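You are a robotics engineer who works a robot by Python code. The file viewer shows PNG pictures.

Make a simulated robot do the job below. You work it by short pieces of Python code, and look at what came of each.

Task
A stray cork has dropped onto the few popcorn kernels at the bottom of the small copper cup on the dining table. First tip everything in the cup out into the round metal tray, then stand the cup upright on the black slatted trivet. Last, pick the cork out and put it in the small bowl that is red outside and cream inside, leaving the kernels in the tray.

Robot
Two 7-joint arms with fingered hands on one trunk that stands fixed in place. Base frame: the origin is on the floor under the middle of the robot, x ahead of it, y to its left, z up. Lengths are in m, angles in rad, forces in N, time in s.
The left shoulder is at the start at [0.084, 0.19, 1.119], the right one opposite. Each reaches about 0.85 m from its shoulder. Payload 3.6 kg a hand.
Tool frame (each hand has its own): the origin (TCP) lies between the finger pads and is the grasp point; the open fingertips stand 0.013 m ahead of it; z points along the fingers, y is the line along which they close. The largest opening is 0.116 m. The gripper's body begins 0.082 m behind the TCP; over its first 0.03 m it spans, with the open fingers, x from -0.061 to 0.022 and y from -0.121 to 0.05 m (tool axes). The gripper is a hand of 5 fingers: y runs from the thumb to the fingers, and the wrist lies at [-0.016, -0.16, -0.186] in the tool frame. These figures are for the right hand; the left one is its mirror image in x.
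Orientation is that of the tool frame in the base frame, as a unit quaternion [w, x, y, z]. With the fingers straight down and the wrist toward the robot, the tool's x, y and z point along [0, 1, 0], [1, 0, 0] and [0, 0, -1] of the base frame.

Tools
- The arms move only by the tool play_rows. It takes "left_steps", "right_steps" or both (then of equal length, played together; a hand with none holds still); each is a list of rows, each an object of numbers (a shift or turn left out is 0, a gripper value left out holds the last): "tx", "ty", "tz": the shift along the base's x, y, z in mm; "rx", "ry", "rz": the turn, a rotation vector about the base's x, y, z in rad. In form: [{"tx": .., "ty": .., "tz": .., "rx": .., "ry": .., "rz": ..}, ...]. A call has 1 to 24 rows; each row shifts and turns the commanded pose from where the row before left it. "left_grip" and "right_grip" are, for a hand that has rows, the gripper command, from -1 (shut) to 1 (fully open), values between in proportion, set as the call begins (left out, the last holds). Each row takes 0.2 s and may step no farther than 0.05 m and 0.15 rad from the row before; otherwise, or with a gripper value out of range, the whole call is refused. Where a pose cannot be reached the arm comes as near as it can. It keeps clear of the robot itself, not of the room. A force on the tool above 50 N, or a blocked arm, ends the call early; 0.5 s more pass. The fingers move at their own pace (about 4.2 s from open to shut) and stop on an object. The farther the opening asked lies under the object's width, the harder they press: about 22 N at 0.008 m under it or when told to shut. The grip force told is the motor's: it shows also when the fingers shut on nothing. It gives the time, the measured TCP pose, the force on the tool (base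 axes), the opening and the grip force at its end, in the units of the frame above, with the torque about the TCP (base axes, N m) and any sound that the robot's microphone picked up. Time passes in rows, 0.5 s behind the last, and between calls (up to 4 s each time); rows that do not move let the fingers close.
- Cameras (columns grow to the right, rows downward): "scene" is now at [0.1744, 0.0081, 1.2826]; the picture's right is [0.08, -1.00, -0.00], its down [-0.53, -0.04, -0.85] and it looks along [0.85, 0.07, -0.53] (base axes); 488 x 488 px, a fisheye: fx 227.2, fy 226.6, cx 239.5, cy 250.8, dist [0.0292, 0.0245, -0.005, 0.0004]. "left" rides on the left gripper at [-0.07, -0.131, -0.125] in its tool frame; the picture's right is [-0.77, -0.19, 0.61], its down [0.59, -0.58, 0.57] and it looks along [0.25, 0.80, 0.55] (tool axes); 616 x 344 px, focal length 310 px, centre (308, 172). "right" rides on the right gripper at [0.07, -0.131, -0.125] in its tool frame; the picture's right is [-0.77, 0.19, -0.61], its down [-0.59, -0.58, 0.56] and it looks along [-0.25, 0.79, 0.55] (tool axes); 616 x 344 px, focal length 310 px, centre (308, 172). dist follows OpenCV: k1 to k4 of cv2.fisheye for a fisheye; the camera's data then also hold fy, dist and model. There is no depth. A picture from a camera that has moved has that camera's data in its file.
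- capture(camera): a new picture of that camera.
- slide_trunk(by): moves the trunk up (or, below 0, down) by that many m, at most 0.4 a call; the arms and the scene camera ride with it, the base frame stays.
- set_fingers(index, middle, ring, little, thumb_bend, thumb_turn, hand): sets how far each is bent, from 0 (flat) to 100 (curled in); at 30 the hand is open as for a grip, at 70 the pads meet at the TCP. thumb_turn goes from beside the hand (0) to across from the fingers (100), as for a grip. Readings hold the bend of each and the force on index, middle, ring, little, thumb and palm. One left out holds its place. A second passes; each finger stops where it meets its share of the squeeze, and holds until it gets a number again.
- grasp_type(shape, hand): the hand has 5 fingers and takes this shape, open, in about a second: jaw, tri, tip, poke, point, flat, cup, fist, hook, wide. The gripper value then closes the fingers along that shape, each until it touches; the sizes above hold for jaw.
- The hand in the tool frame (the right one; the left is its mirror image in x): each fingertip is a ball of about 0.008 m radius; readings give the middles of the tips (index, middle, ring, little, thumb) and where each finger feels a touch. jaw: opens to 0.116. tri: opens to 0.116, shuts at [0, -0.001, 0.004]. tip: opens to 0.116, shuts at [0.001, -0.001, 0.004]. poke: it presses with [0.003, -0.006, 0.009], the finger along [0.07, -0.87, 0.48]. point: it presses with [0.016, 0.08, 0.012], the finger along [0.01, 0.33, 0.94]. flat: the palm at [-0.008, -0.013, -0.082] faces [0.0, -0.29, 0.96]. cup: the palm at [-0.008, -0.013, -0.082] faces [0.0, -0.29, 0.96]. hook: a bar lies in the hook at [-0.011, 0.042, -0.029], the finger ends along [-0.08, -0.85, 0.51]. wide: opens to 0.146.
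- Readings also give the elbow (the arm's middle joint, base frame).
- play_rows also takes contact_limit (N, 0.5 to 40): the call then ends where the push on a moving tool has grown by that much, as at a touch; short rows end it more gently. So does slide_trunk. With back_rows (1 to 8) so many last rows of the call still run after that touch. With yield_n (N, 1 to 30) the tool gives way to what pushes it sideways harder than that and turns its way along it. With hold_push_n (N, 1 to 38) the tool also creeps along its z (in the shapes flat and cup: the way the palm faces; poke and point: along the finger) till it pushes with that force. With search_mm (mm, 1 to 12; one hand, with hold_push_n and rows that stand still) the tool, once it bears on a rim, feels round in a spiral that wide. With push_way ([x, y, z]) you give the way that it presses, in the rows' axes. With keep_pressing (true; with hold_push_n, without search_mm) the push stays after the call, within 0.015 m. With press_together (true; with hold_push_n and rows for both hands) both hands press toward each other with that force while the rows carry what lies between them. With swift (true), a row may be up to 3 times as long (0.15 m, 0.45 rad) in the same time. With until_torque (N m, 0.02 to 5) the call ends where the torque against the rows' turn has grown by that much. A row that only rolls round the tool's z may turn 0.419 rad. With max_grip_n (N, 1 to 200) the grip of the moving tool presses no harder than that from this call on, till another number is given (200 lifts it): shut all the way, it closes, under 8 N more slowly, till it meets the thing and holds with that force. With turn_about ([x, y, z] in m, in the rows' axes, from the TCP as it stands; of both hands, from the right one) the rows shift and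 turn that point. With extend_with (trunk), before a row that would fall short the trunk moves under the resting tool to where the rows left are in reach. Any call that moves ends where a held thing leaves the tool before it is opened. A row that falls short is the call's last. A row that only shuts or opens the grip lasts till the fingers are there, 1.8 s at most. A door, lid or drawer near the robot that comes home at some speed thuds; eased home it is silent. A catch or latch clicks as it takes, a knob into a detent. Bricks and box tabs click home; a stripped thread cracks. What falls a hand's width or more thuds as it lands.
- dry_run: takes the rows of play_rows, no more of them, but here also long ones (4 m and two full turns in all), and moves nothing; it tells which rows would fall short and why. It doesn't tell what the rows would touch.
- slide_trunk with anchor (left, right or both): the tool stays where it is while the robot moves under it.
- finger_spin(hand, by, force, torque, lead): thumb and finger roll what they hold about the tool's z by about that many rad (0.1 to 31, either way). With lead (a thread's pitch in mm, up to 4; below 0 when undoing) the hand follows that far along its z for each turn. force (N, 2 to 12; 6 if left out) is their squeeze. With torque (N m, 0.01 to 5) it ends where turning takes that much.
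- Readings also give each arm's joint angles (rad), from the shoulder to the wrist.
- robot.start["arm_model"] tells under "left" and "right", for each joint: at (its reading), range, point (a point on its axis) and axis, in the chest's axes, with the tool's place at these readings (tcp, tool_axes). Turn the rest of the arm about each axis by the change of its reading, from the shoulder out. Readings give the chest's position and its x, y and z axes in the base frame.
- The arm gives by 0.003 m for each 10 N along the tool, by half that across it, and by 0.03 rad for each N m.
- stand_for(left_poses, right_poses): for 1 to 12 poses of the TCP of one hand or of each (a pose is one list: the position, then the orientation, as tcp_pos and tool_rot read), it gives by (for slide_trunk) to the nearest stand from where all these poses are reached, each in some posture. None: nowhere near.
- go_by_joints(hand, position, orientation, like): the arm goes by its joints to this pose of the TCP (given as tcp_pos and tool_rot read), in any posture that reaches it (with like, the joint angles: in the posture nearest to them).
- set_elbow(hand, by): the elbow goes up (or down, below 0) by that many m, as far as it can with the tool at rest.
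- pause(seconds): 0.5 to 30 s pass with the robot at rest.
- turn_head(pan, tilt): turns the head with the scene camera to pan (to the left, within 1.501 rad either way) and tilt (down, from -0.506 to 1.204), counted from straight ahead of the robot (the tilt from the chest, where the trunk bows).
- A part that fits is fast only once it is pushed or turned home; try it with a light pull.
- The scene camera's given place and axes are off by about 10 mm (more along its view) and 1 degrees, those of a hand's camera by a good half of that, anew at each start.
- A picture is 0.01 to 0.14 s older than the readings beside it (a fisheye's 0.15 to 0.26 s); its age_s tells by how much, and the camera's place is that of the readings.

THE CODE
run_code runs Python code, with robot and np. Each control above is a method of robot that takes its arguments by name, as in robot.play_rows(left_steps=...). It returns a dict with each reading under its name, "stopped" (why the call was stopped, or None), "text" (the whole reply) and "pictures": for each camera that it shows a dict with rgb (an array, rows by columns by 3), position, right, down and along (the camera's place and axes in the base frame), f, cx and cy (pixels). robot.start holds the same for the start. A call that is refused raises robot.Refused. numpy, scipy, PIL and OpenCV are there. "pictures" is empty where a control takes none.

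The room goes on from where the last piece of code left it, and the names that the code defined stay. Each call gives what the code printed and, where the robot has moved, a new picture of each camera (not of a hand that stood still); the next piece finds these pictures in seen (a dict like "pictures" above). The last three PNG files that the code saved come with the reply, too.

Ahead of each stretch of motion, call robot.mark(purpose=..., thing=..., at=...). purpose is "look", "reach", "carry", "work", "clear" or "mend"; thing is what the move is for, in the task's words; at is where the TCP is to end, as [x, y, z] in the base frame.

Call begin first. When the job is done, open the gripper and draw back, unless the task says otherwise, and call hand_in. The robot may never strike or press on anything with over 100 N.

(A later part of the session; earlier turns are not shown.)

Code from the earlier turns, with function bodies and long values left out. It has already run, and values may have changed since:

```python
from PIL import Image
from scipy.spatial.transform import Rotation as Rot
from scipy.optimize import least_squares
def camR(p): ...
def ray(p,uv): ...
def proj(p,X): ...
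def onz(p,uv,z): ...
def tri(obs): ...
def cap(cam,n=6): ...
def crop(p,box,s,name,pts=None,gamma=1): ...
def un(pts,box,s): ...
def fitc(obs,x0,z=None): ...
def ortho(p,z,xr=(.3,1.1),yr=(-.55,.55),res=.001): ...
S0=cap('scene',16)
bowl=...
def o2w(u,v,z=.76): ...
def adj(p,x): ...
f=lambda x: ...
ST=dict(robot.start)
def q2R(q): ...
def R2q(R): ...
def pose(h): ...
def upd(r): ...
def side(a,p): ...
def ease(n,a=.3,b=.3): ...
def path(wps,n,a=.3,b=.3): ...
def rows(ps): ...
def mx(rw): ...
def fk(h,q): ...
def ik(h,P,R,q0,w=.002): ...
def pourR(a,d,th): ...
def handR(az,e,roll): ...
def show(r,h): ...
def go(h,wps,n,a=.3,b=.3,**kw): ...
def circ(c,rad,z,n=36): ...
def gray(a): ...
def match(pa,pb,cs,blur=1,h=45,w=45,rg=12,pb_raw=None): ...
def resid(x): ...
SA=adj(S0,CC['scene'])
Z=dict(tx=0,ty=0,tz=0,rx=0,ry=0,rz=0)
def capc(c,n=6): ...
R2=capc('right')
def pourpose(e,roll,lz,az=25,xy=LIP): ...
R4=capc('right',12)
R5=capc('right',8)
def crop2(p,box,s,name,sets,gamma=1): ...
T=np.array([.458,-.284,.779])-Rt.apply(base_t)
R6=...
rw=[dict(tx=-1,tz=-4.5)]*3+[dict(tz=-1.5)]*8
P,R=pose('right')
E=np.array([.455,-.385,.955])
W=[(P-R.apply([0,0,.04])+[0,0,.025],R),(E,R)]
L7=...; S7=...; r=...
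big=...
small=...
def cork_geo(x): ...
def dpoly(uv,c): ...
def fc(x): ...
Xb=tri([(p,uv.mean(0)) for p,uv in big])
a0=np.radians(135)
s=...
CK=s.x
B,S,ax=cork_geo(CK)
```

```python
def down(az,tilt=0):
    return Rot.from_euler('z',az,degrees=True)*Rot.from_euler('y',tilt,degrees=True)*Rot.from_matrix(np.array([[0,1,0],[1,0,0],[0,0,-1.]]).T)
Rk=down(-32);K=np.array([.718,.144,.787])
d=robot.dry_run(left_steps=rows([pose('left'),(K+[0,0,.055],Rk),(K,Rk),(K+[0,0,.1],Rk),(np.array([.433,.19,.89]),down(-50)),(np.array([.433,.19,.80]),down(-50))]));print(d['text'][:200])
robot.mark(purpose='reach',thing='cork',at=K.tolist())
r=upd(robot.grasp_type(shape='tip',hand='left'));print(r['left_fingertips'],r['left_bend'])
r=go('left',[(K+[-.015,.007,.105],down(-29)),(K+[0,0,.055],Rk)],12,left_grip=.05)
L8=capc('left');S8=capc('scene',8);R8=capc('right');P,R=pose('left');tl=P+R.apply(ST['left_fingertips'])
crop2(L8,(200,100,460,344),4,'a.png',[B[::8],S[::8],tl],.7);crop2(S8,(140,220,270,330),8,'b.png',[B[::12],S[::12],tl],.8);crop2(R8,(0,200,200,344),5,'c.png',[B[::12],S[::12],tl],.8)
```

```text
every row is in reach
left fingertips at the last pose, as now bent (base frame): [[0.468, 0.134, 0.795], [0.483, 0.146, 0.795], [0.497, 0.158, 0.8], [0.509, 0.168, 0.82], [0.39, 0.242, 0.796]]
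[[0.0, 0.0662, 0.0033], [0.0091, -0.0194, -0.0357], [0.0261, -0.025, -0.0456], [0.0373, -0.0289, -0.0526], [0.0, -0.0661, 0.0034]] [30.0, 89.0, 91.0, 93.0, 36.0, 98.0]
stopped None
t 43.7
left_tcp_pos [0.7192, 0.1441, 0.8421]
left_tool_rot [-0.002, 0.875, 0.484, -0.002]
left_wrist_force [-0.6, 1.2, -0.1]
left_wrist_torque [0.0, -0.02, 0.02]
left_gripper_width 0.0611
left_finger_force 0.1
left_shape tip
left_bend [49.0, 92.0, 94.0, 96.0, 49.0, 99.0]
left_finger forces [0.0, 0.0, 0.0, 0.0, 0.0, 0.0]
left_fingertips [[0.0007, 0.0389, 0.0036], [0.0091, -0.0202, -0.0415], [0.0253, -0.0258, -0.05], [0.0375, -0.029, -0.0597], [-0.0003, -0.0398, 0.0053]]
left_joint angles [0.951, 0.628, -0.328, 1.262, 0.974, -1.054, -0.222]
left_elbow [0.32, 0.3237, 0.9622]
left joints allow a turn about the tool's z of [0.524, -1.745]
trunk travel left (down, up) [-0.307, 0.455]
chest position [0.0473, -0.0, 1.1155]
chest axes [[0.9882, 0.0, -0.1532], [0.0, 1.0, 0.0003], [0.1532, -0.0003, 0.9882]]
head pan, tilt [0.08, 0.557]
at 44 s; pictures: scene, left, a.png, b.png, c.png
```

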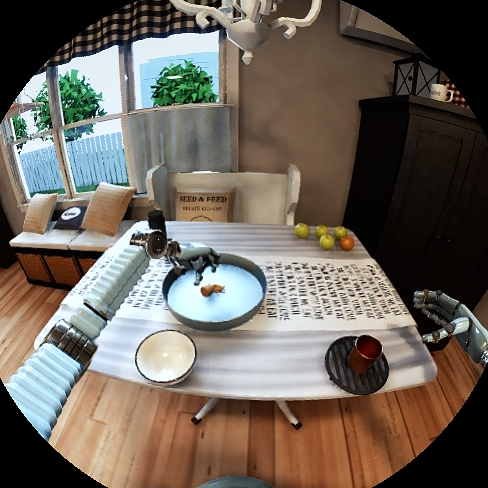

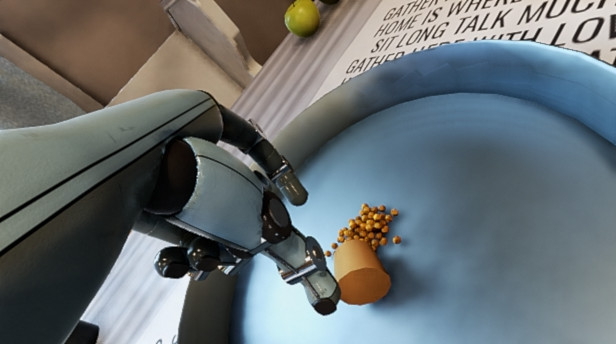

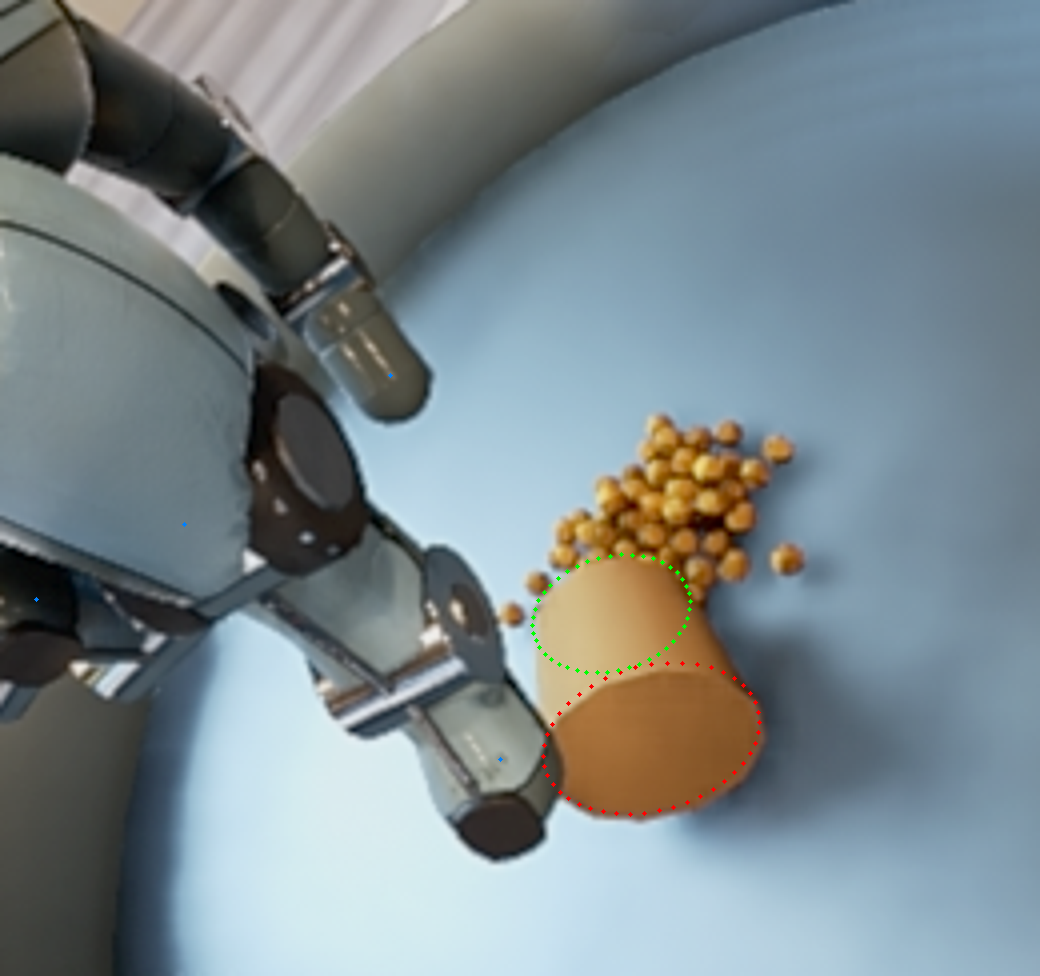

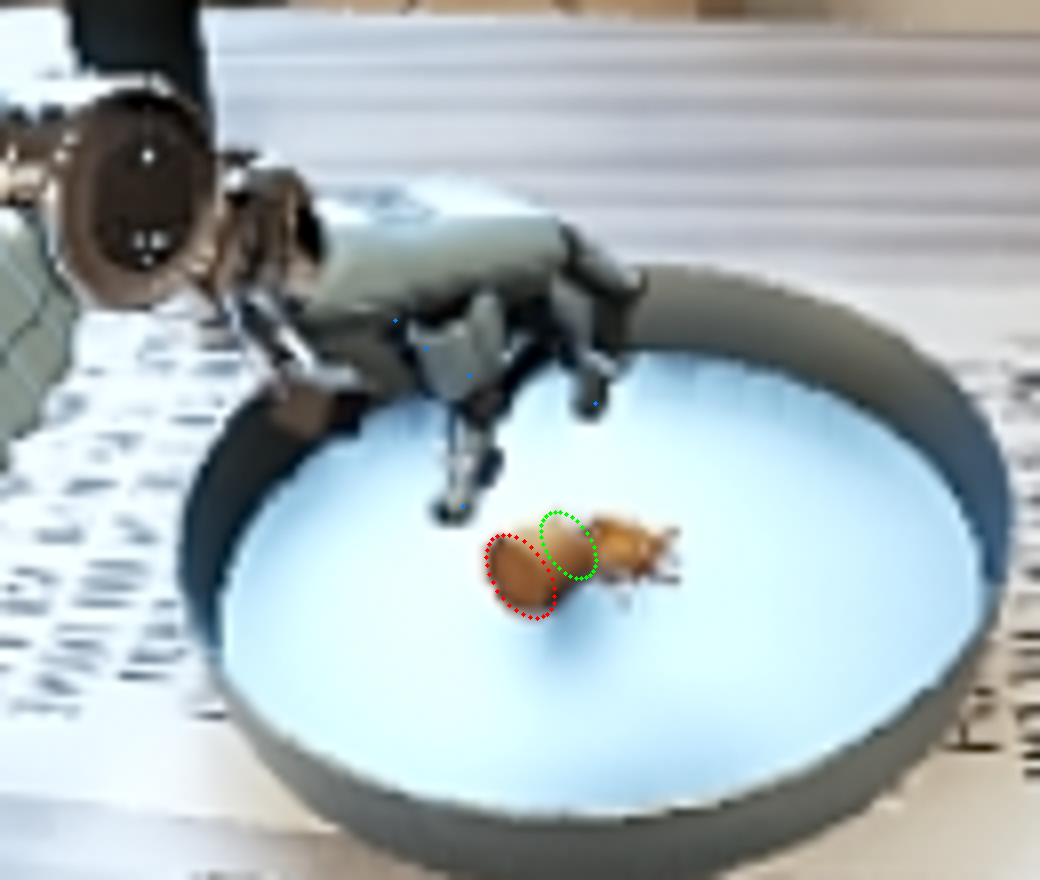

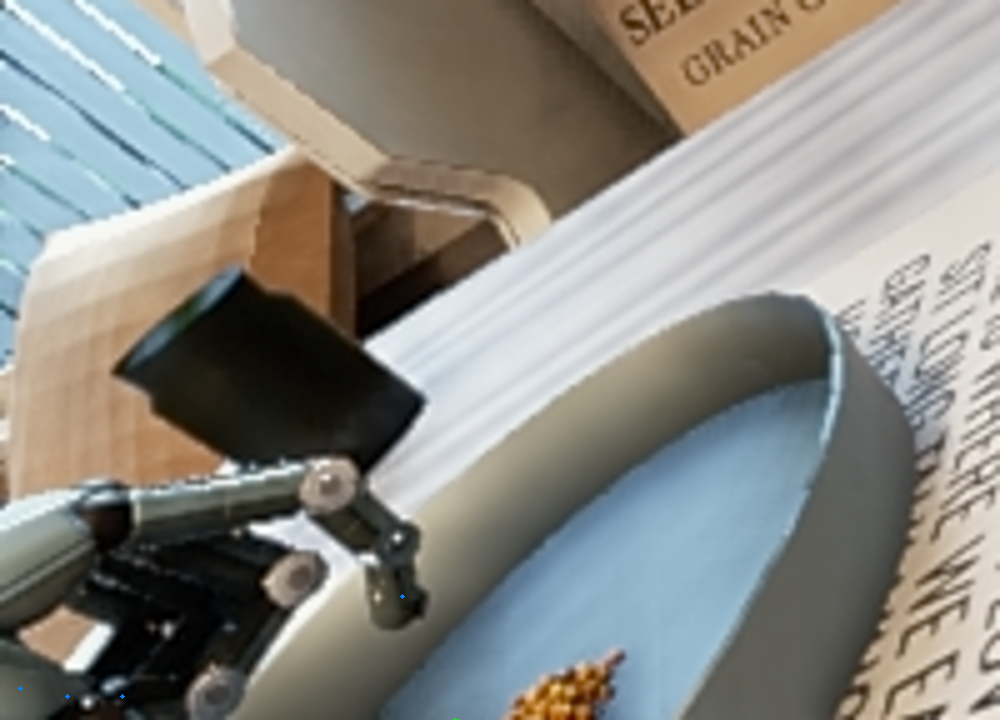

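```python
K=np.array([.7185,.1437,.7875])
robot.mark(purpose='reach',thing='cork',at=K.tolist())
r=go('left',[(K,Rk)],6,.2,.6,left_grip=-.1)
if r['stopped'] is None and np.linalg.norm(r['left_wrist_force'])<3 and max(r['left_finger forces'])<.6:
    r=upd(robot.play_rows(left_steps=[Z],left_grip=-1,max_grip_n=8));show(r,'left')
L9=capc('left');S9=capc('scene',8);R9=capc('right');P,R=pose('left');tl=P+R.apply(ST['left_fingertips'])
crop2(L9,(200,100,460,344),4,'a.png',[B[::8],S[::8],tl],.7);crop2(S9,(140,220,270,330),8,'b.png',[B[::12],S[::12],tl],.8)
```

```text
stopped None
t 45.1
left_tcp_pos [0.7185, 0.1422, 0.7864]
left_tool_rot [0.001, 0.875, 0.485, 0.002]
left_wrist_force [-0.3, 0.3, 0.0]
left_wrist_torque [-0.01, -0.02, -0.01]
left_gripper_width 0.0547
left_finger_force 0.0
left_shape tip
left_bend [52.0, 92.0, 95.0, 96.0, 51.0, 100.0]
left_finger forces [0.0, 0.1, 0.0, 0.0, 0.0, 0.0]
left_fingertips [[-0.0003, 0.0338, 0.0043], [0.0091, -0.0202, -0.0415], [0.026, -0.0259, -0.0512], [0.0375, -0.029, -0.0597], [0.0006, -0.0361, 0.0055]]
left_joint angles [0.894, 0.579, -0.346, 1.185, 0.963, -0.939, -0.297]
left_elbow [0.311, 0.3152, 0.9417]
left joints allow a turn about the tool's z of [0.524, -1.571]
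trunk travel left (down, up) [-0.307, 0.455]
chest position [0.0473, 0.0001, 1.1155]
chest axes [[0.9882, 0.0, -0.1531], [0.0, 1.0, 0.0002], [0.1531, -0.0002, 0.9882]]
head pan, tilt [0.08, 0.557]
stopped None
t 46.9
left_tcp_pos [0.7186, 0.1423, 0.7869]
left_tool_rot [0.001, 0.875, 0.485, 0.002]
left_wrist_force [0.0, 0.6, 0.3]
left_mean force [-0.04, 0.07, 0.16]
left_wrist_torque [0.0, -0.04, 0.0]
left_gripper_width 0.0257
left_finger_force 8.5
left_shape tip
left_bend [60.0, 93.0, 98.0, 100.0, 59.0, 100.0]
left_finger forces [8.5, 1.3, 0.0, 0.0, 10.8, 0.0]
left_fingertips [[-0.0001, 0.0217, 0.005], [0.0088, -0.0216, -0.0432], [0.0249, -0.0273, -0.0583], [0.0367, -0.0276, -0.0659], [-0.0007, -0.0219, 0.0046]]
left_touch [[-0.0018, 0.0164, 0.0044], [0.0053, -0.0106, -0.0179], None, None, [-0.0009, -0.0122, -0.0201]]
left_joint angles [0.894, 0.579, -0.346, 1.187, 0.962, -0.939, -0.295]
left_elbow [0.311, 0.3152, 0.9417]
left joints allow a turn about the tool's z of [0.524, -1.571]
trunk travel left (down, up) [-0.307, 0.455]
chest position [0.0473, 0.0001, 1.1155]
chest axes [[0.9882, 0.0, -0.1531], [0.0, 1.0, 0.0002], [0.1531, -0.0002, 0.9882]]
head pan, tilt [0.08, 0.557]
at 48 s; pictures: scene, left, a.png, b.png
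```

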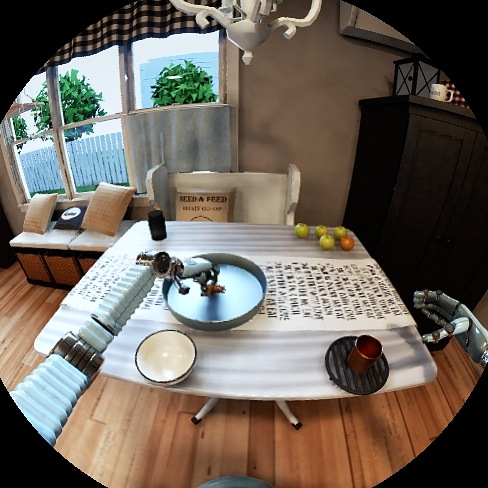

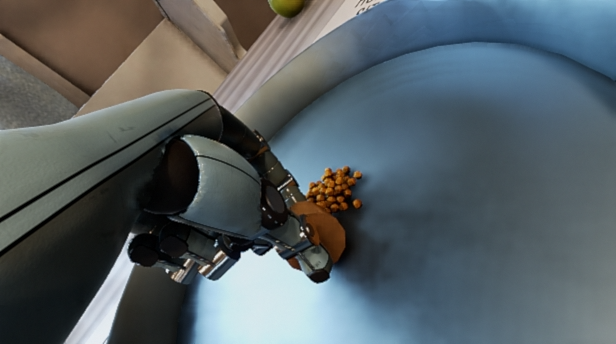

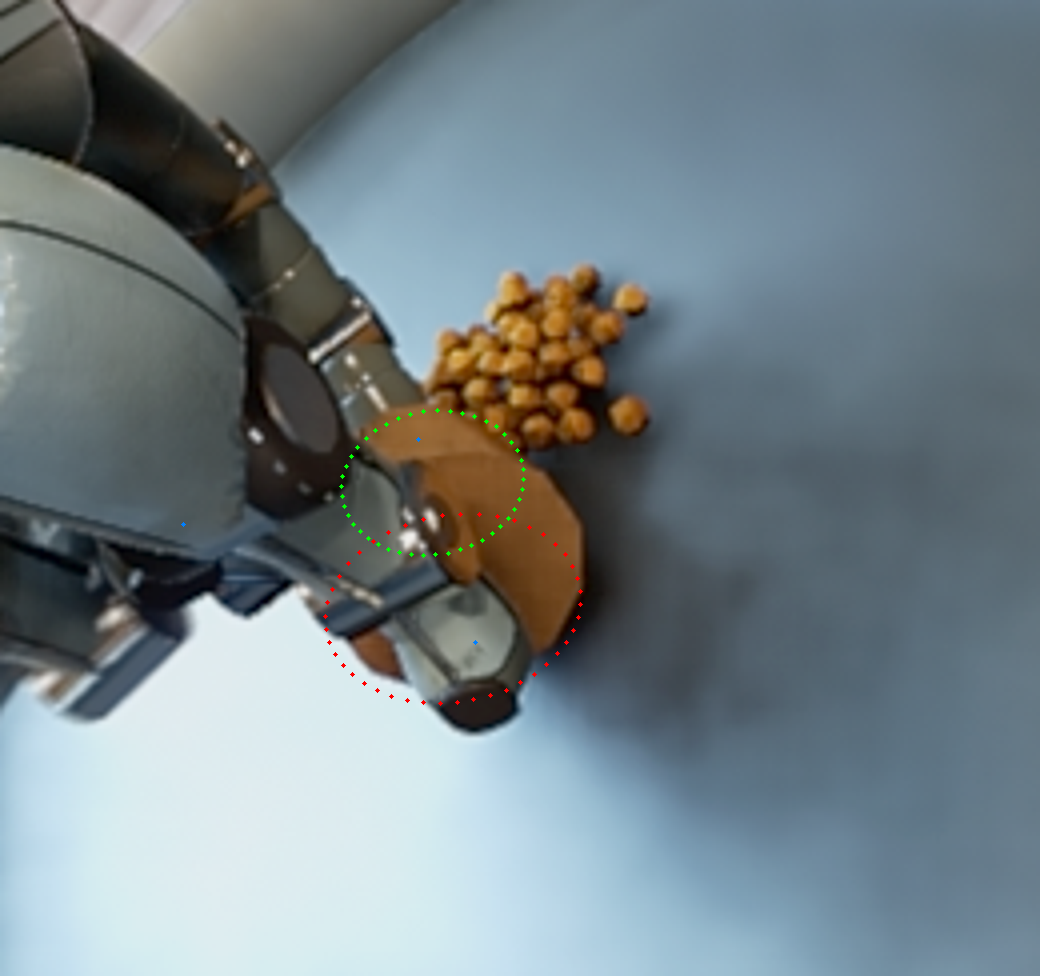

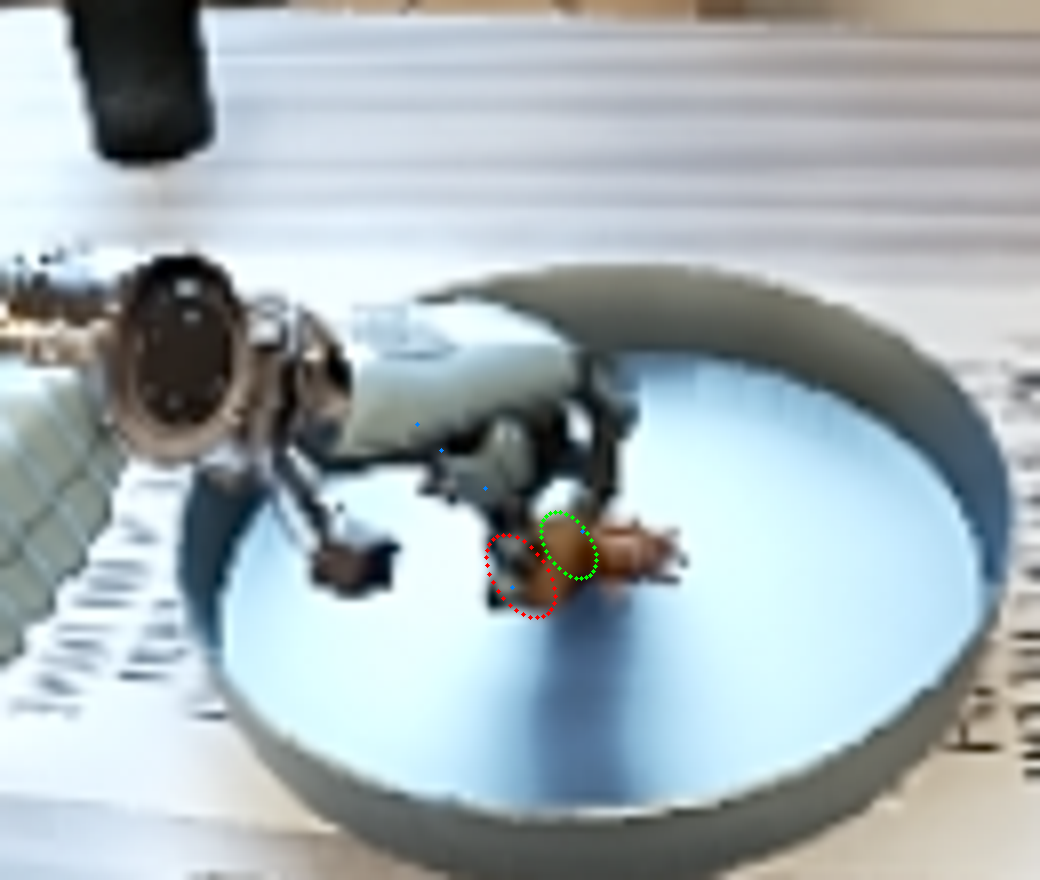

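```python
L10=capc('left',10)
crop(L10,(265,180,365,295),9,'a.png',gamma=.6);crop(L9,(265,180,365,295),9,'b.png',gamma=.6)
print(np.abs(L10['rgb'][180:295,265:365].astype(float)-L9['rgb'][180:295,265:365]).mean())
```

```text
4.792492753623188
at 48 s; pictures: a.png, b.png
```

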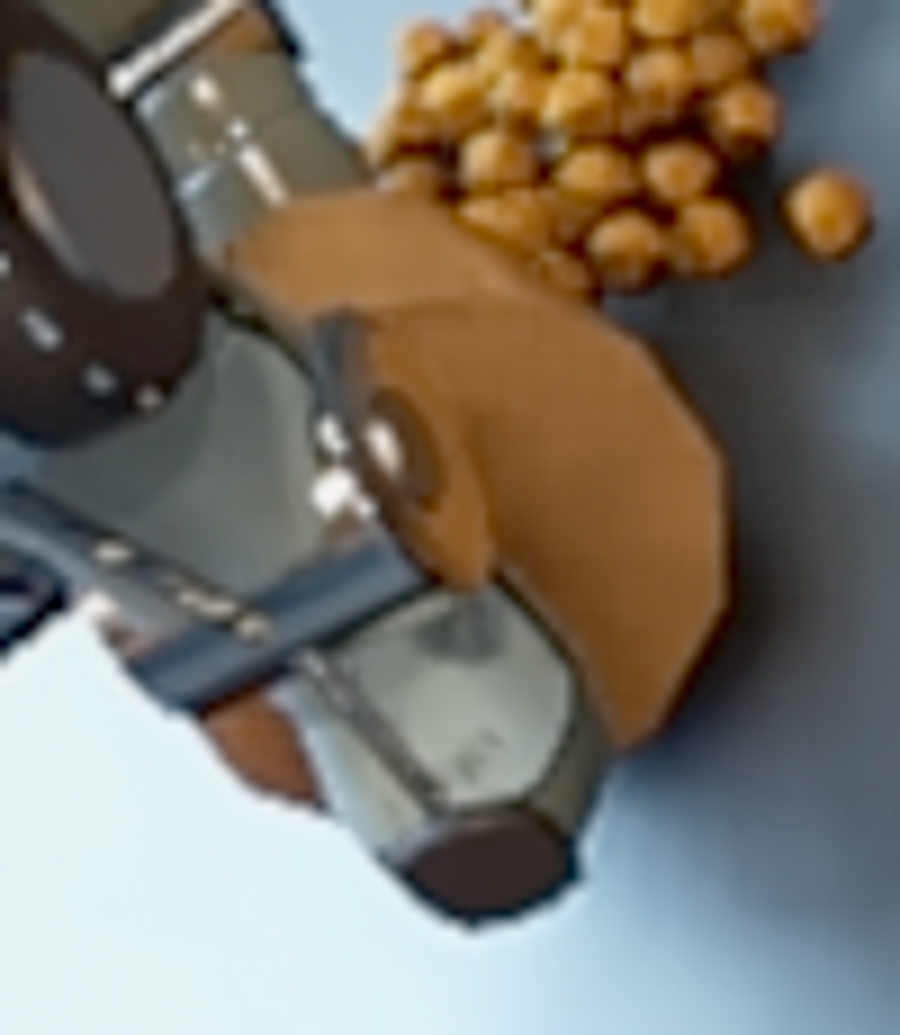

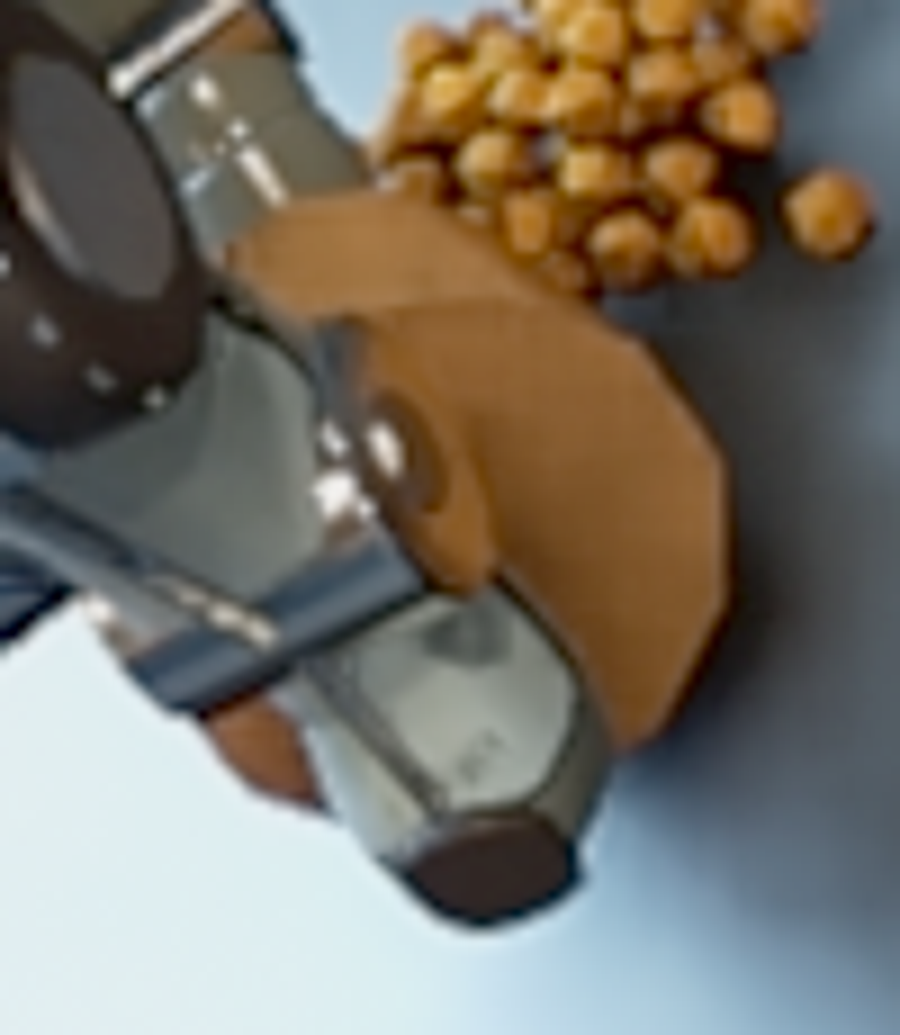

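```python
P,R=pose('left')
robot.mark(purpose='carry',thing='cork to the red and cream bowl',at=[.433,.19,.80])
r=go('left',[(P+[-.004,.002,.035],R),(P+[-.04,.008,.085],R)],6)
L11=capc('left');S11=capc('scene',8);R11=capc('right')
crop(L11,(200,100,460,344),4,'a.png',gamma=.7);crop(S11,(140,220,270,330),8,'b.png',gamma=.8);crop(R11,(0,200,200,344),5,'c.png',gamma=.8)
```

```text
stopped None
t 49.8
left_tcp_pos [0.6768, 0.1516, 0.8737]
left_tool_rot [0.002, 0.874, 0.486, 0.004]
left_wrist_force [-0.7, -0.9, 0.1]
left_wrist_torque [0.0, -0.02, 0.01]
left_gripper_width 0.0258
left_finger_force 8.1
left_shape tip
left_bend [60.0, 94.0, 100.0, 100.0, 59.0, 100.0]
left_finger forces [8.6, 0.0, 0.0, 0.0, 10.5, 0.0]
left_fingertips [[-0.0001, 0.0217, 0.005], [0.0091, -0.0211, -0.0446], [0.026, -0.0248, -0.065], [0.0383, -0.0269, -0.0724], [-0.0007, -0.0219, 0.0046]]
left_touch [[-0.0011, 0.0165, 0.0044], None, None, None, [-0.001, -0.0122, -0.0183]]
left_joint angles [0.862, 0.714, -0.284, 1.529, 0.963, -1.154, -0.087]
left_elbow [0.2953, 0.3511, 0.9541]
left joints allow a turn about the tool's z of [0.698, -1.92]
trunk travel left (down, up) [-0.307, 0.455]
chest position [0.0472, 0.0001, 1.1155]
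chest axes [[0.9882, 0.0001, -0.1531], [-0.0001, 1.0, 0.0002], [0.1531, -0.0002, 0.9882]]
head pan, tilt [0.08, 0.557]
at 50 s; pictures: scene, left, a.png, b.png, c.png
```

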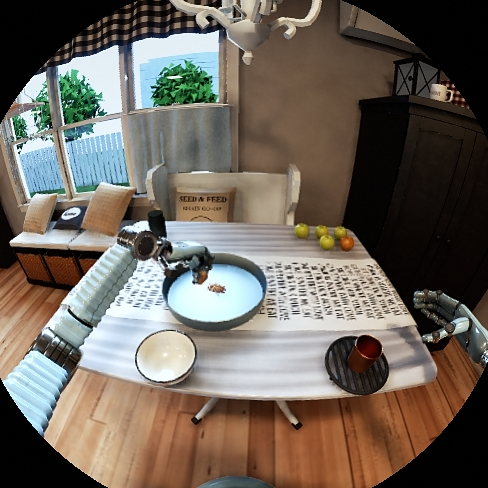

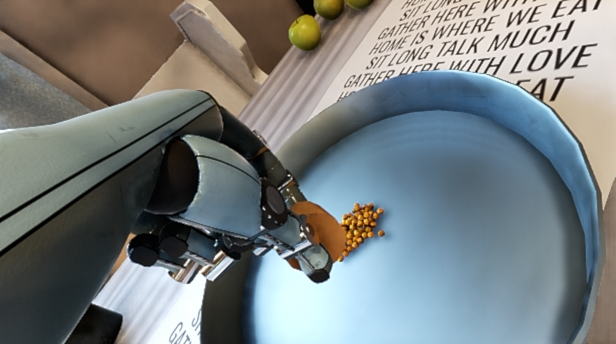

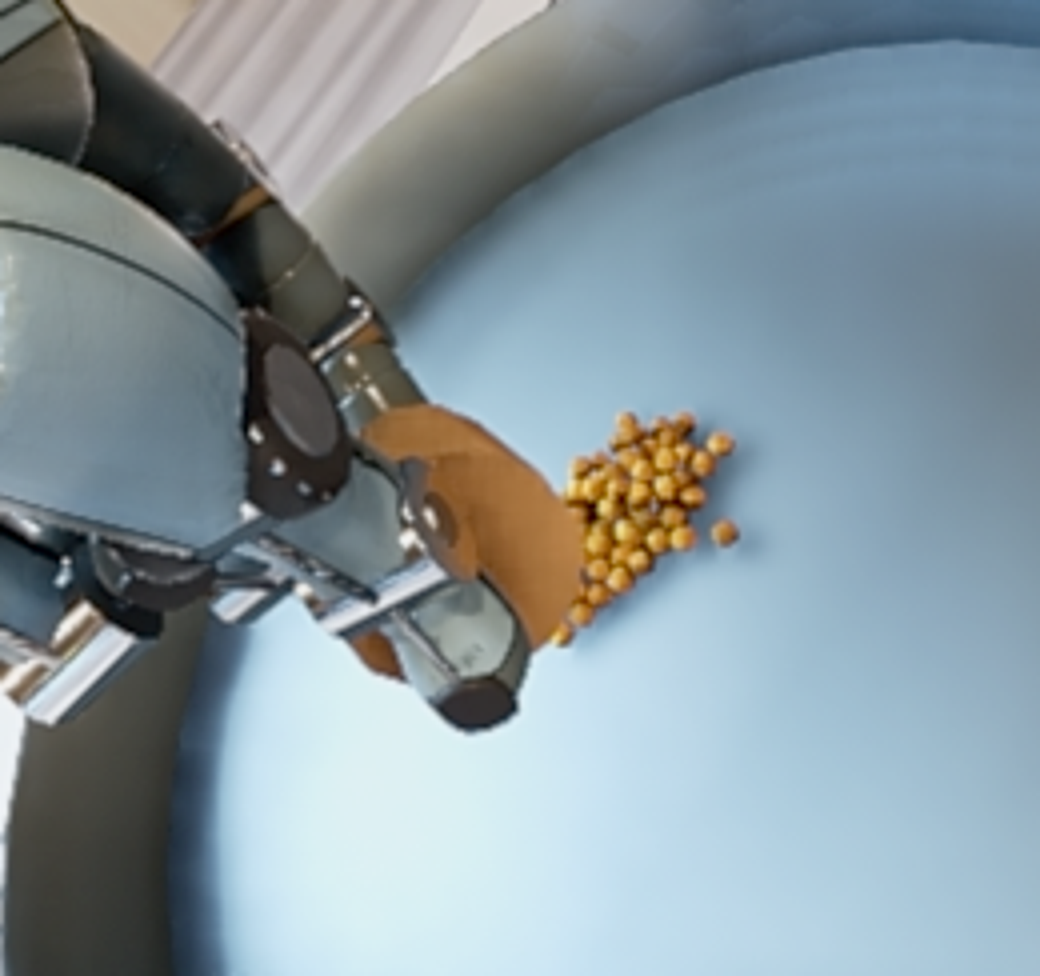

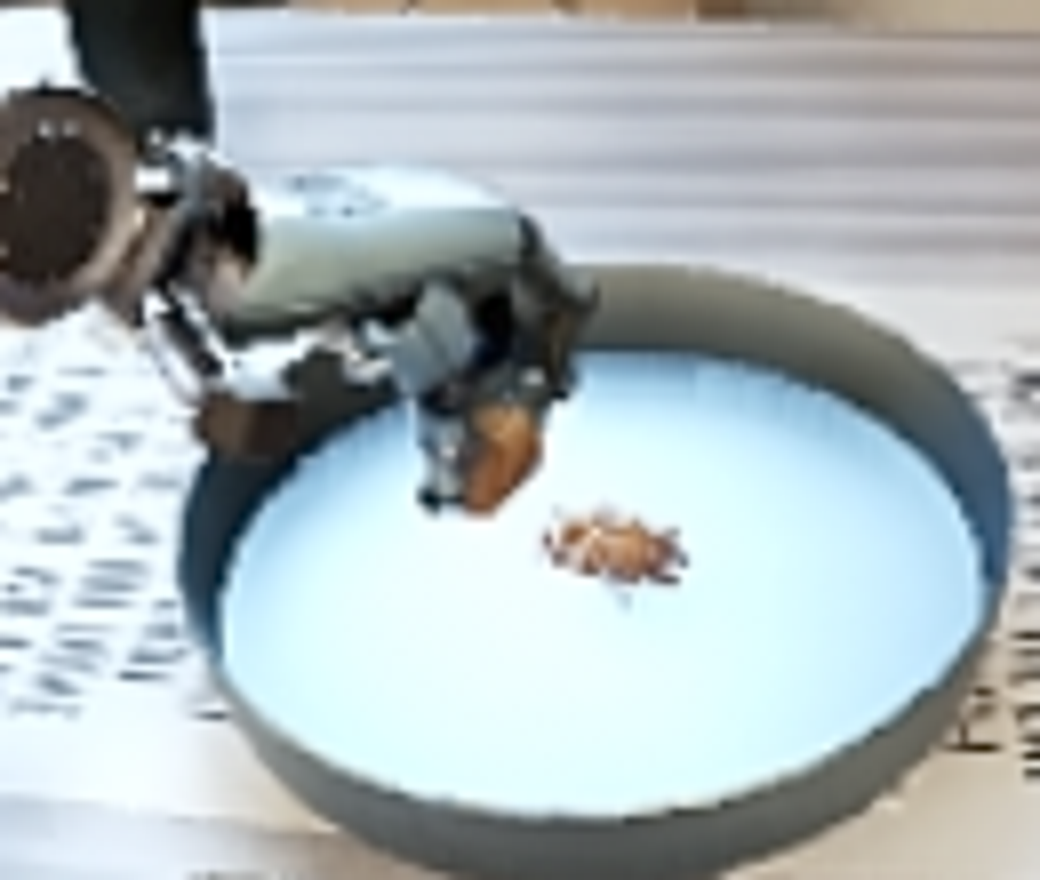

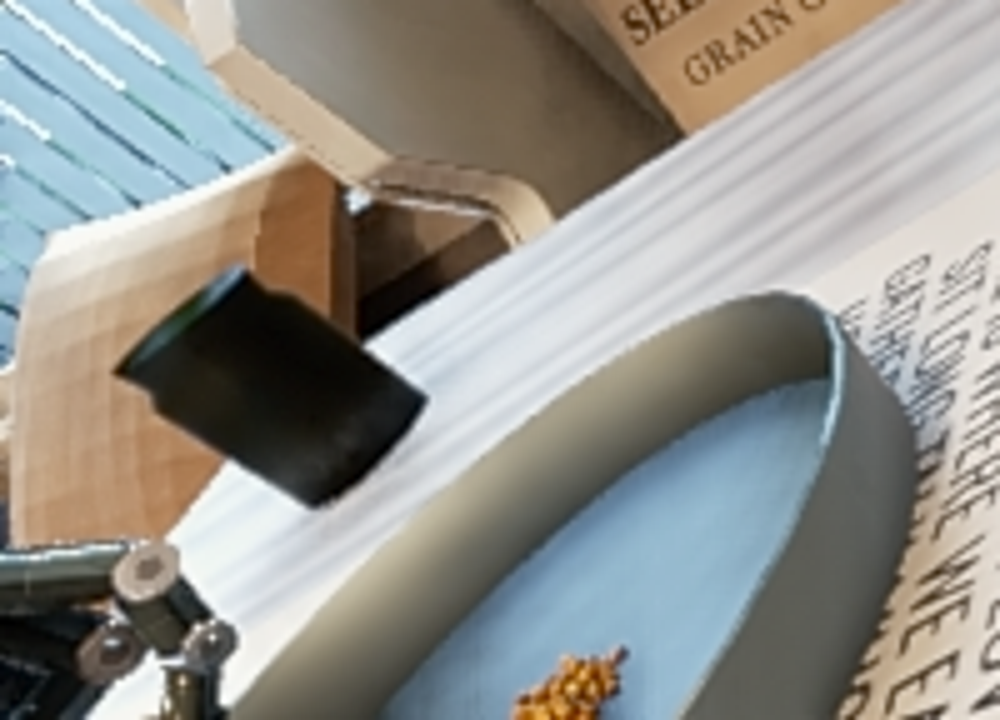

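```python
bl=[]
for z in (.81,.82,.83,.84):
    x,_=fitc([(SA,bowl)],[.44,.2,.07],z);print(z,x);bl.append(circ(x,x[2],z,90))
crop2(R2,(0,290,130,344),8,'c.png',bl)
Rb=down(-45);Bp=np.array([.435,.197,.872])
W=[(np.array([.55,.176,.885]),down(-39)),(Bp,Rb)]
d=robot.dry_run(left_steps=rows(path([pose('left')]+W,10)));print(d['text'][:100])
if d['text'].startswith('every'):
    r=go('left',W,10)
    L12=capc('left');S12=capc('scene',8)
    crop2(L12,(0,0,616,344),2,'a.png',bl,.8);crop(S12,(90,280,230,400),8,'b.png',gamma=.8)
```

```text
0.81 [0.4445 0.2013 0.0754]
0.82 [0.4388 0.1972 0.0738]
0.83 [0.4331 0.1932 0.0722]
0.84 [0.4274 0.1892 0.0706]
every row is in reach
left fingertips at the last pose, as now bent (base frame): [[0.452, 0.182, 0.
stopped None
t 52.1
left_tcp_pos [0.4356, 0.197, 0.8694]
left_tool_rot [0.001, 0.924, 0.383, -0.002]
left_wrist_force [-0.3, 0.3, -1.0]
left_wrist_torque [-0.02, 0.02, -0.03]
left_gripper_width 0.0258
left_finger_force 7.7
left_shape tip
left_bend [60.0, 94.0, 100.0, 100.0, 59.0, 100.0]
left_finger forces [8.7, 0.0, 0.0, 0.1, 10.6, 0.0]
left_fingertips [[-0.0001, 0.0217, 0.005], [0.0091, -0.0211, -0.0446], [0.026, -0.0248, -0.065], [0.0383, -0.0269, -0.0724], [-0.0007, -0.0219, 0.0046]]
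left_touch [[-0.0016, 0.0177, 0.0048], None, None, None, [-0.0013, -0.0121, -0.0188]]
left_joint angles [0.131, 0.991, 0.138, 2.29, 1.302, -1.185, -0.161]
left_elbow [0.1026, 0.4515, 0.9412]
left joints allow a turn about the tool's z of [3.491, -0.349]
trunk travel left (down, up) [-0.307, 0.455]
chest position [0.0471, 0.0002, 1.1157]
chest axes [[0.9883, 0.0001, -0.1527], [0.0, 1.0, 0.0002], [0.1527, -0.0002, 0.9883]]
head pan, tilt [0.08, 0.557]
at 52 s; pictures: scene, left, c.png, a.png, b.png
```

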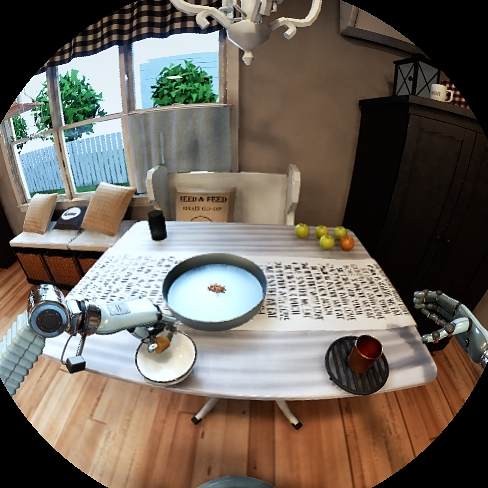

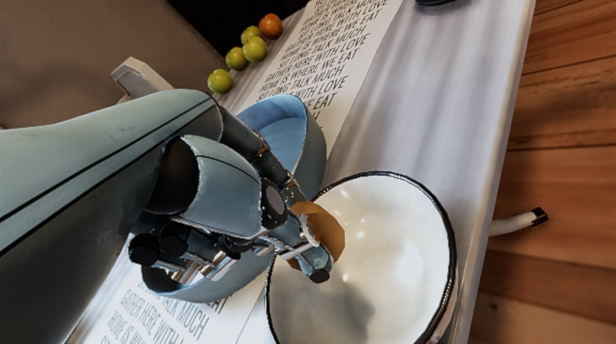

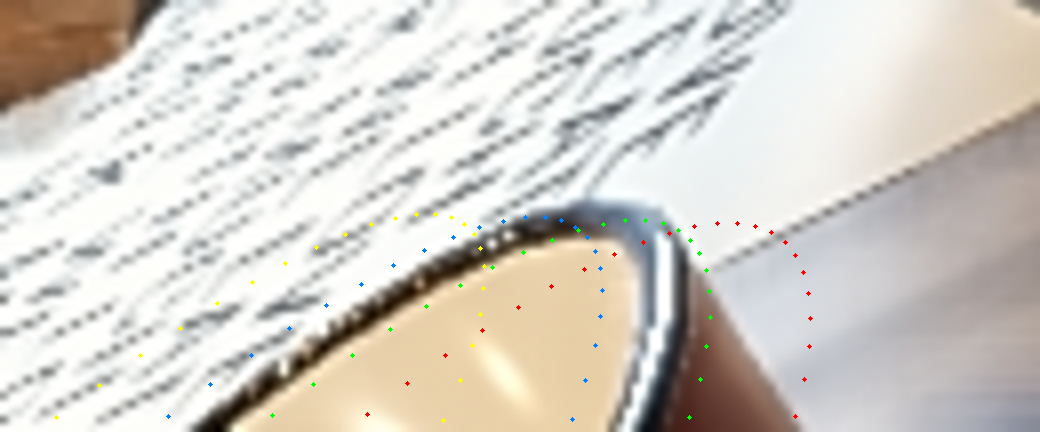

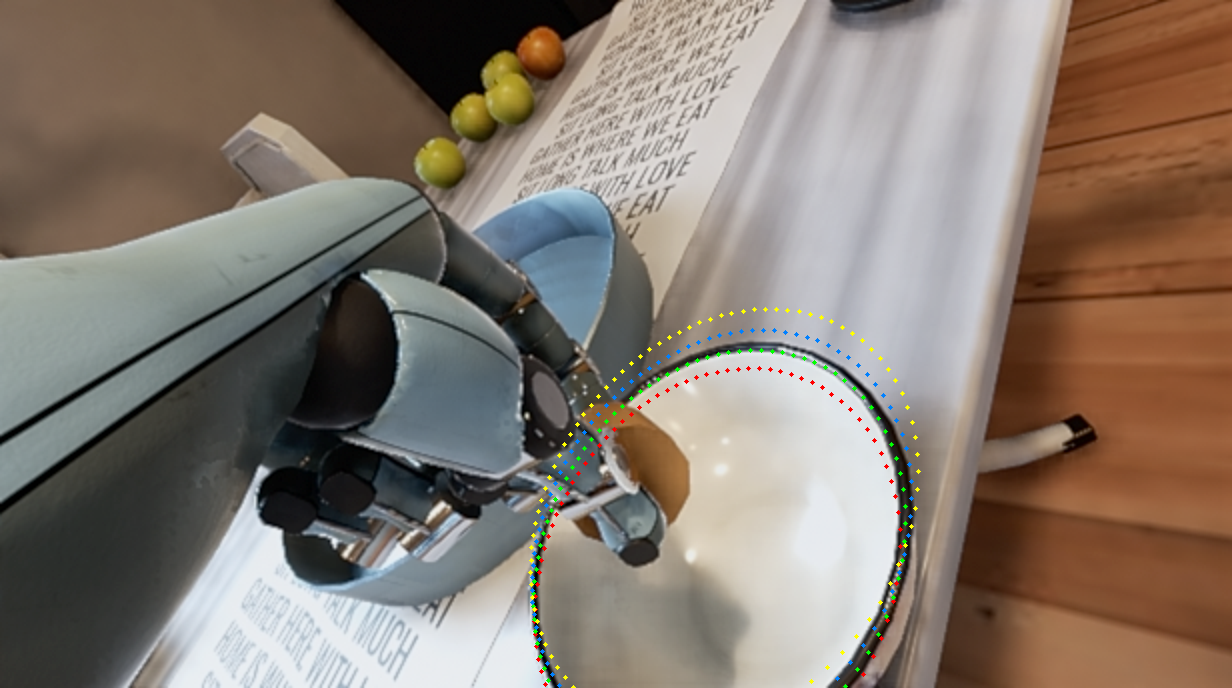

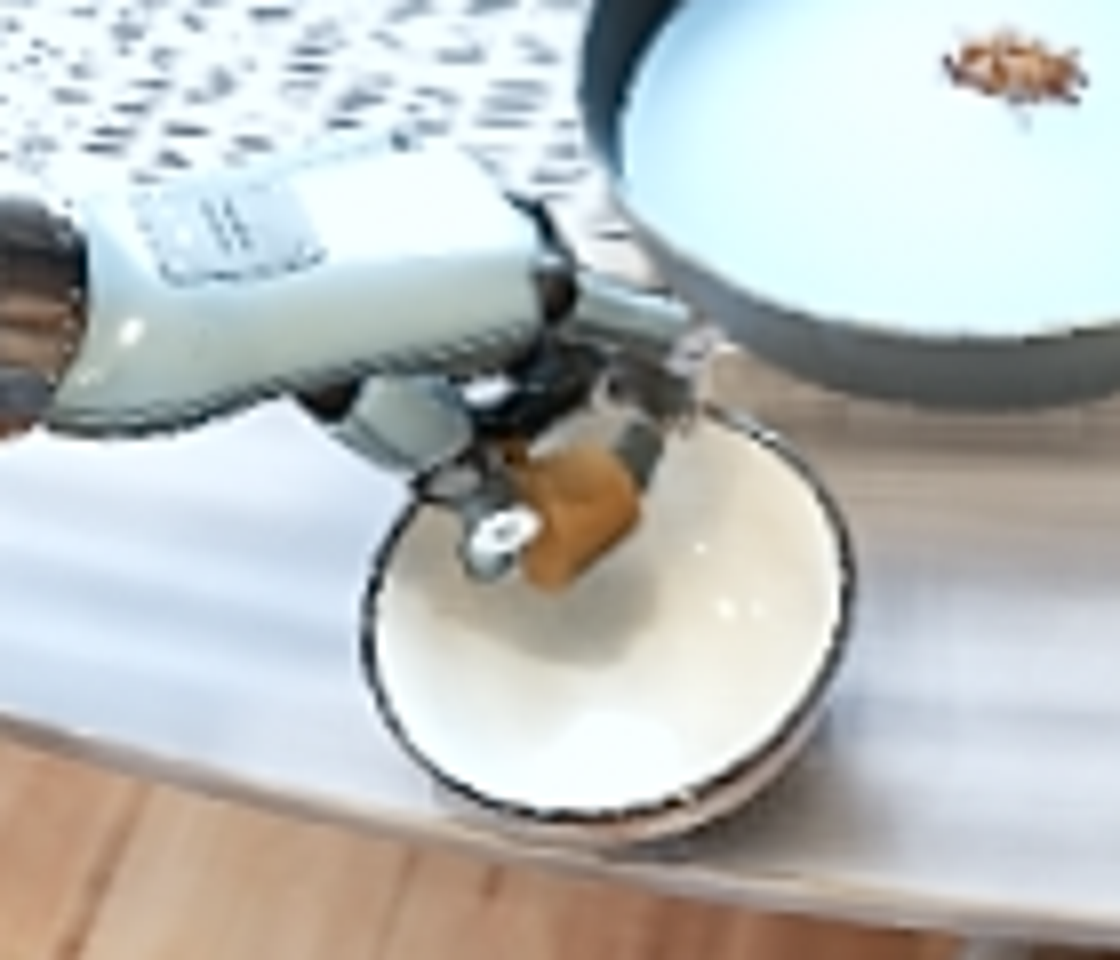

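```python
robot.mark(purpose='carry',thing='cork to the red and cream bowl',at=[.433,.196,.786])
P,R=pose('left')
rw=rows(path([(P,R),(np.array([.433,.196,.805]),R)],5,.25,.4))
r=upd(robot.play_rows(left_steps=rw));print(r['left_tcp_pos'],r['left_wrist_force'],r['left_finger forces'],r['stopped'])
if r['stopped'] is None and np.linalg.norm(r['left_wrist_force'])<2.5:
    r=upd(robot.play_rows(left_steps=[dict(tz=-3)]*4+[dict(tz=-2)]*7,contact_limit=2));show(r,'left')
```

```text
[0.4332, 0.1959, 0.8059] [0.1, -0.7, 0.0] [8.7, 0.0, 0.0, 0.1, 10.5, 0.0] None
stopped stopped in row 10 (left hand): the force on the tool changed by as much as was asked; the commanded pose now lies on the row's line, as far along as the tool got
t 56.0
left_tcp_pos [0.4344, 0.1963, 0.786]
left_tool_rot [0.0, 0.924, 0.383, -0.003]
left_wrist_force [-1.0, 0.2, 1.3]
left_wrist_torque [0.01, -0.02, -0.02]
left_gripper_width 0.0258
left_finger_force 7.7
left_shape tip
left_bend [60.0, 94.0, 100.0, 100.0, 59.0, 100.0]
left_finger forces [8.6, 0.1, 0.1, 0.0, 10.9, 0.1]
left_fingertips [[-0.0001, 0.0217, 0.005], [0.0087, -0.0224, -0.0436], [0.026, -0.0248, -0.065], [0.0383, -0.0269, -0.0724], [-0.0007, -0.0219, 0.0046]]
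left_touch [[-0.0012, 0.0177, 0.0039], None, None, None, [-0.0009, -0.0117, -0.0189]]
left_joint angles [0.031, 0.887, 0.005, 2.19, 1.176, -1.042, -0.325]
left_elbow [0.0728, 0.435, 0.9153]
left joints allow a turn about the tool's z of [3.491, -1.92]
trunk travel left (down, up) [-0.308, 0.455]
chest position [0.047, 0.0002, 1.1157]
chest axes [[0.9883, 0.0001, -0.1527], [0.0, 1.0, 0.0001], [0.1527, -0.0001, 0.9883]]
head pan, tilt [0.08, 0.557]
stopped in row 10 (left hand) the force on the tool changed by as much as was asked; the commanded pose now lies on the row's line, as far along as the tool got
at 56 s; pictures: scene, left
```

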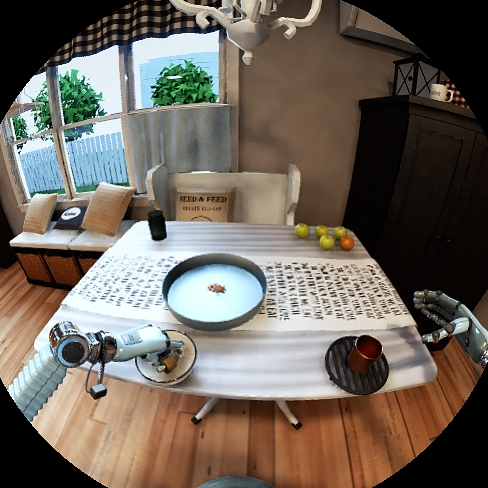

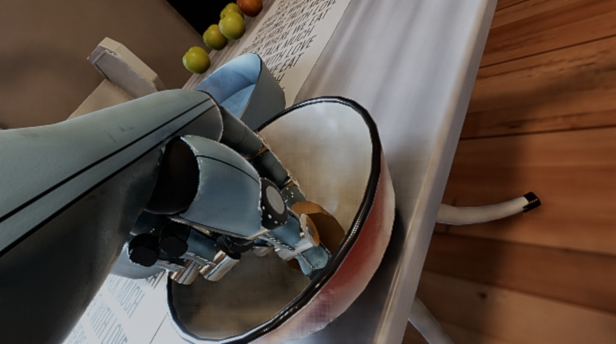

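```python
E=np.array([.46,.30,.96])
robot.mark(purpose='clear',thing='cork',at=E.tolist())
rw=[dict(tz=.5),dict(tz=1),dict(tz=1),dict(tz=1.5),dict(tz=3),dict(tz=8),dict(tz=15),dict(tz=20),dict(tz=20)]
r=upd(robot.play_rows(left_steps=rw,left_grip=-.17));show(r,'left')
if r['stopped'] is None and max(r['left_finger forces'])<.5:
    P,R=pose('left')
    r=go('left',[(P+[.003,.012,.04],R),(E,R)],9,.15,.5,left_grip=1)
L13=capc('left');S13=capc('scene',12);R13=capc('right')
crop(S13,(40,200,440,420),4,'a.png');crop(L13,(0,0,616,344),2,'b.png',gamma=.8)
Image.fromarray(np.dstack([gray(S0['rgb']),gray(S13['rgb']),gray(S13['rgb'])]).astype(np.uint8)).crop((40,200,440,420)).resize((1600,880),Image.BICUBIC).save('c.png')
```

```text
stopped None
t 58.9
left_tcp_pos [0.4351, 0.1955, 0.8565]
left_tool_rot [0.0, 0.924, 0.383, -0.003]
left_wrist_force [0.7, 0.3, -0.1]
left_wrist_torque [0.03, -0.01, 0.02]
left_gripper_width 0.0475
left_finger_force 0.0
left_shape tip
left_bend [53.0, 93.0, 95.0, 96.0, 54.0, 100.0]
left_finger forces [0.0, 0.0, 0.1, 0.0, 0.1, 0.1]
left_fingertips [[-0.0001, 0.0321, 0.0045], [0.0095, -0.021, -0.0414], [0.0262, -0.0273, -0.0503], [0.0368, -0.0291, -0.0607], [-0.0013, -0.0322, 0.0054]]
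left_joint angles [0.113, 0.991, 0.106, 2.283, 1.279, -1.15, -0.173]
left_elbow [0.097, 0.4525, 0.9398]
left joints allow a turn about the tool's z of [3.491, -0.349]
trunk travel left (down, up) [-0.308, 0.455]
chest position [0.0472, 0.0002, 1.1157]
chest axes [[0.9883, 0.0, -0.1528], [0.0, 1.0, 0.0001], [0.1528, -0.0001, 0.9883]]
head pan, tilt [0.08, 0.557]
stopped None
t 60.9
left_tcp_pos [0.4582, 0.3029, 0.9592]
left_tool_rot [0.001, 0.924, 0.383, -0.003]
left_wrist_force [0.3, 0.0, 0.1]
left_wrist_torque [-0.02, 0.03, 0.02]
left_gripper_width 0.1158
left_finger_force 0.0
left_shape tip
left_bend [30.0, 92.0, 95.0, 96.0, 30.0, 98.0]
left_finger forces [0.0, 0.0, 0.0, 0.0, 0.0, 0.0]
left_fingertips [[0.0001, 0.0655, 0.0054], [0.0095, -0.021, -0.0414], [0.0262, -0.0273, -0.0503], [0.0368, -0.0291, -0.0607], [0.0, -0.0667, 0.0034]]
left_joint angles [0.187, 1.161, 0.426, 2.002, 1.677, -1.361, -0.384]
left_elbow [0.1145, 0.4787, 0.9989]
left joints allow a turn about the tool's z of [1.396, -1.396]
trunk travel left (down, up) [-0.308, 0.455]
chest position [0.047, 0.0003, 1.1159]
chest axes [[0.9883, 0.0001, -0.1526], [-0.0001, 1.0, 0.0], [0.1526, 0.0, 0.9883]]
head pan, tilt [0.08, 0.557]
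at 61 s; pictures: scene, left, a.png, b.png, c.png
```

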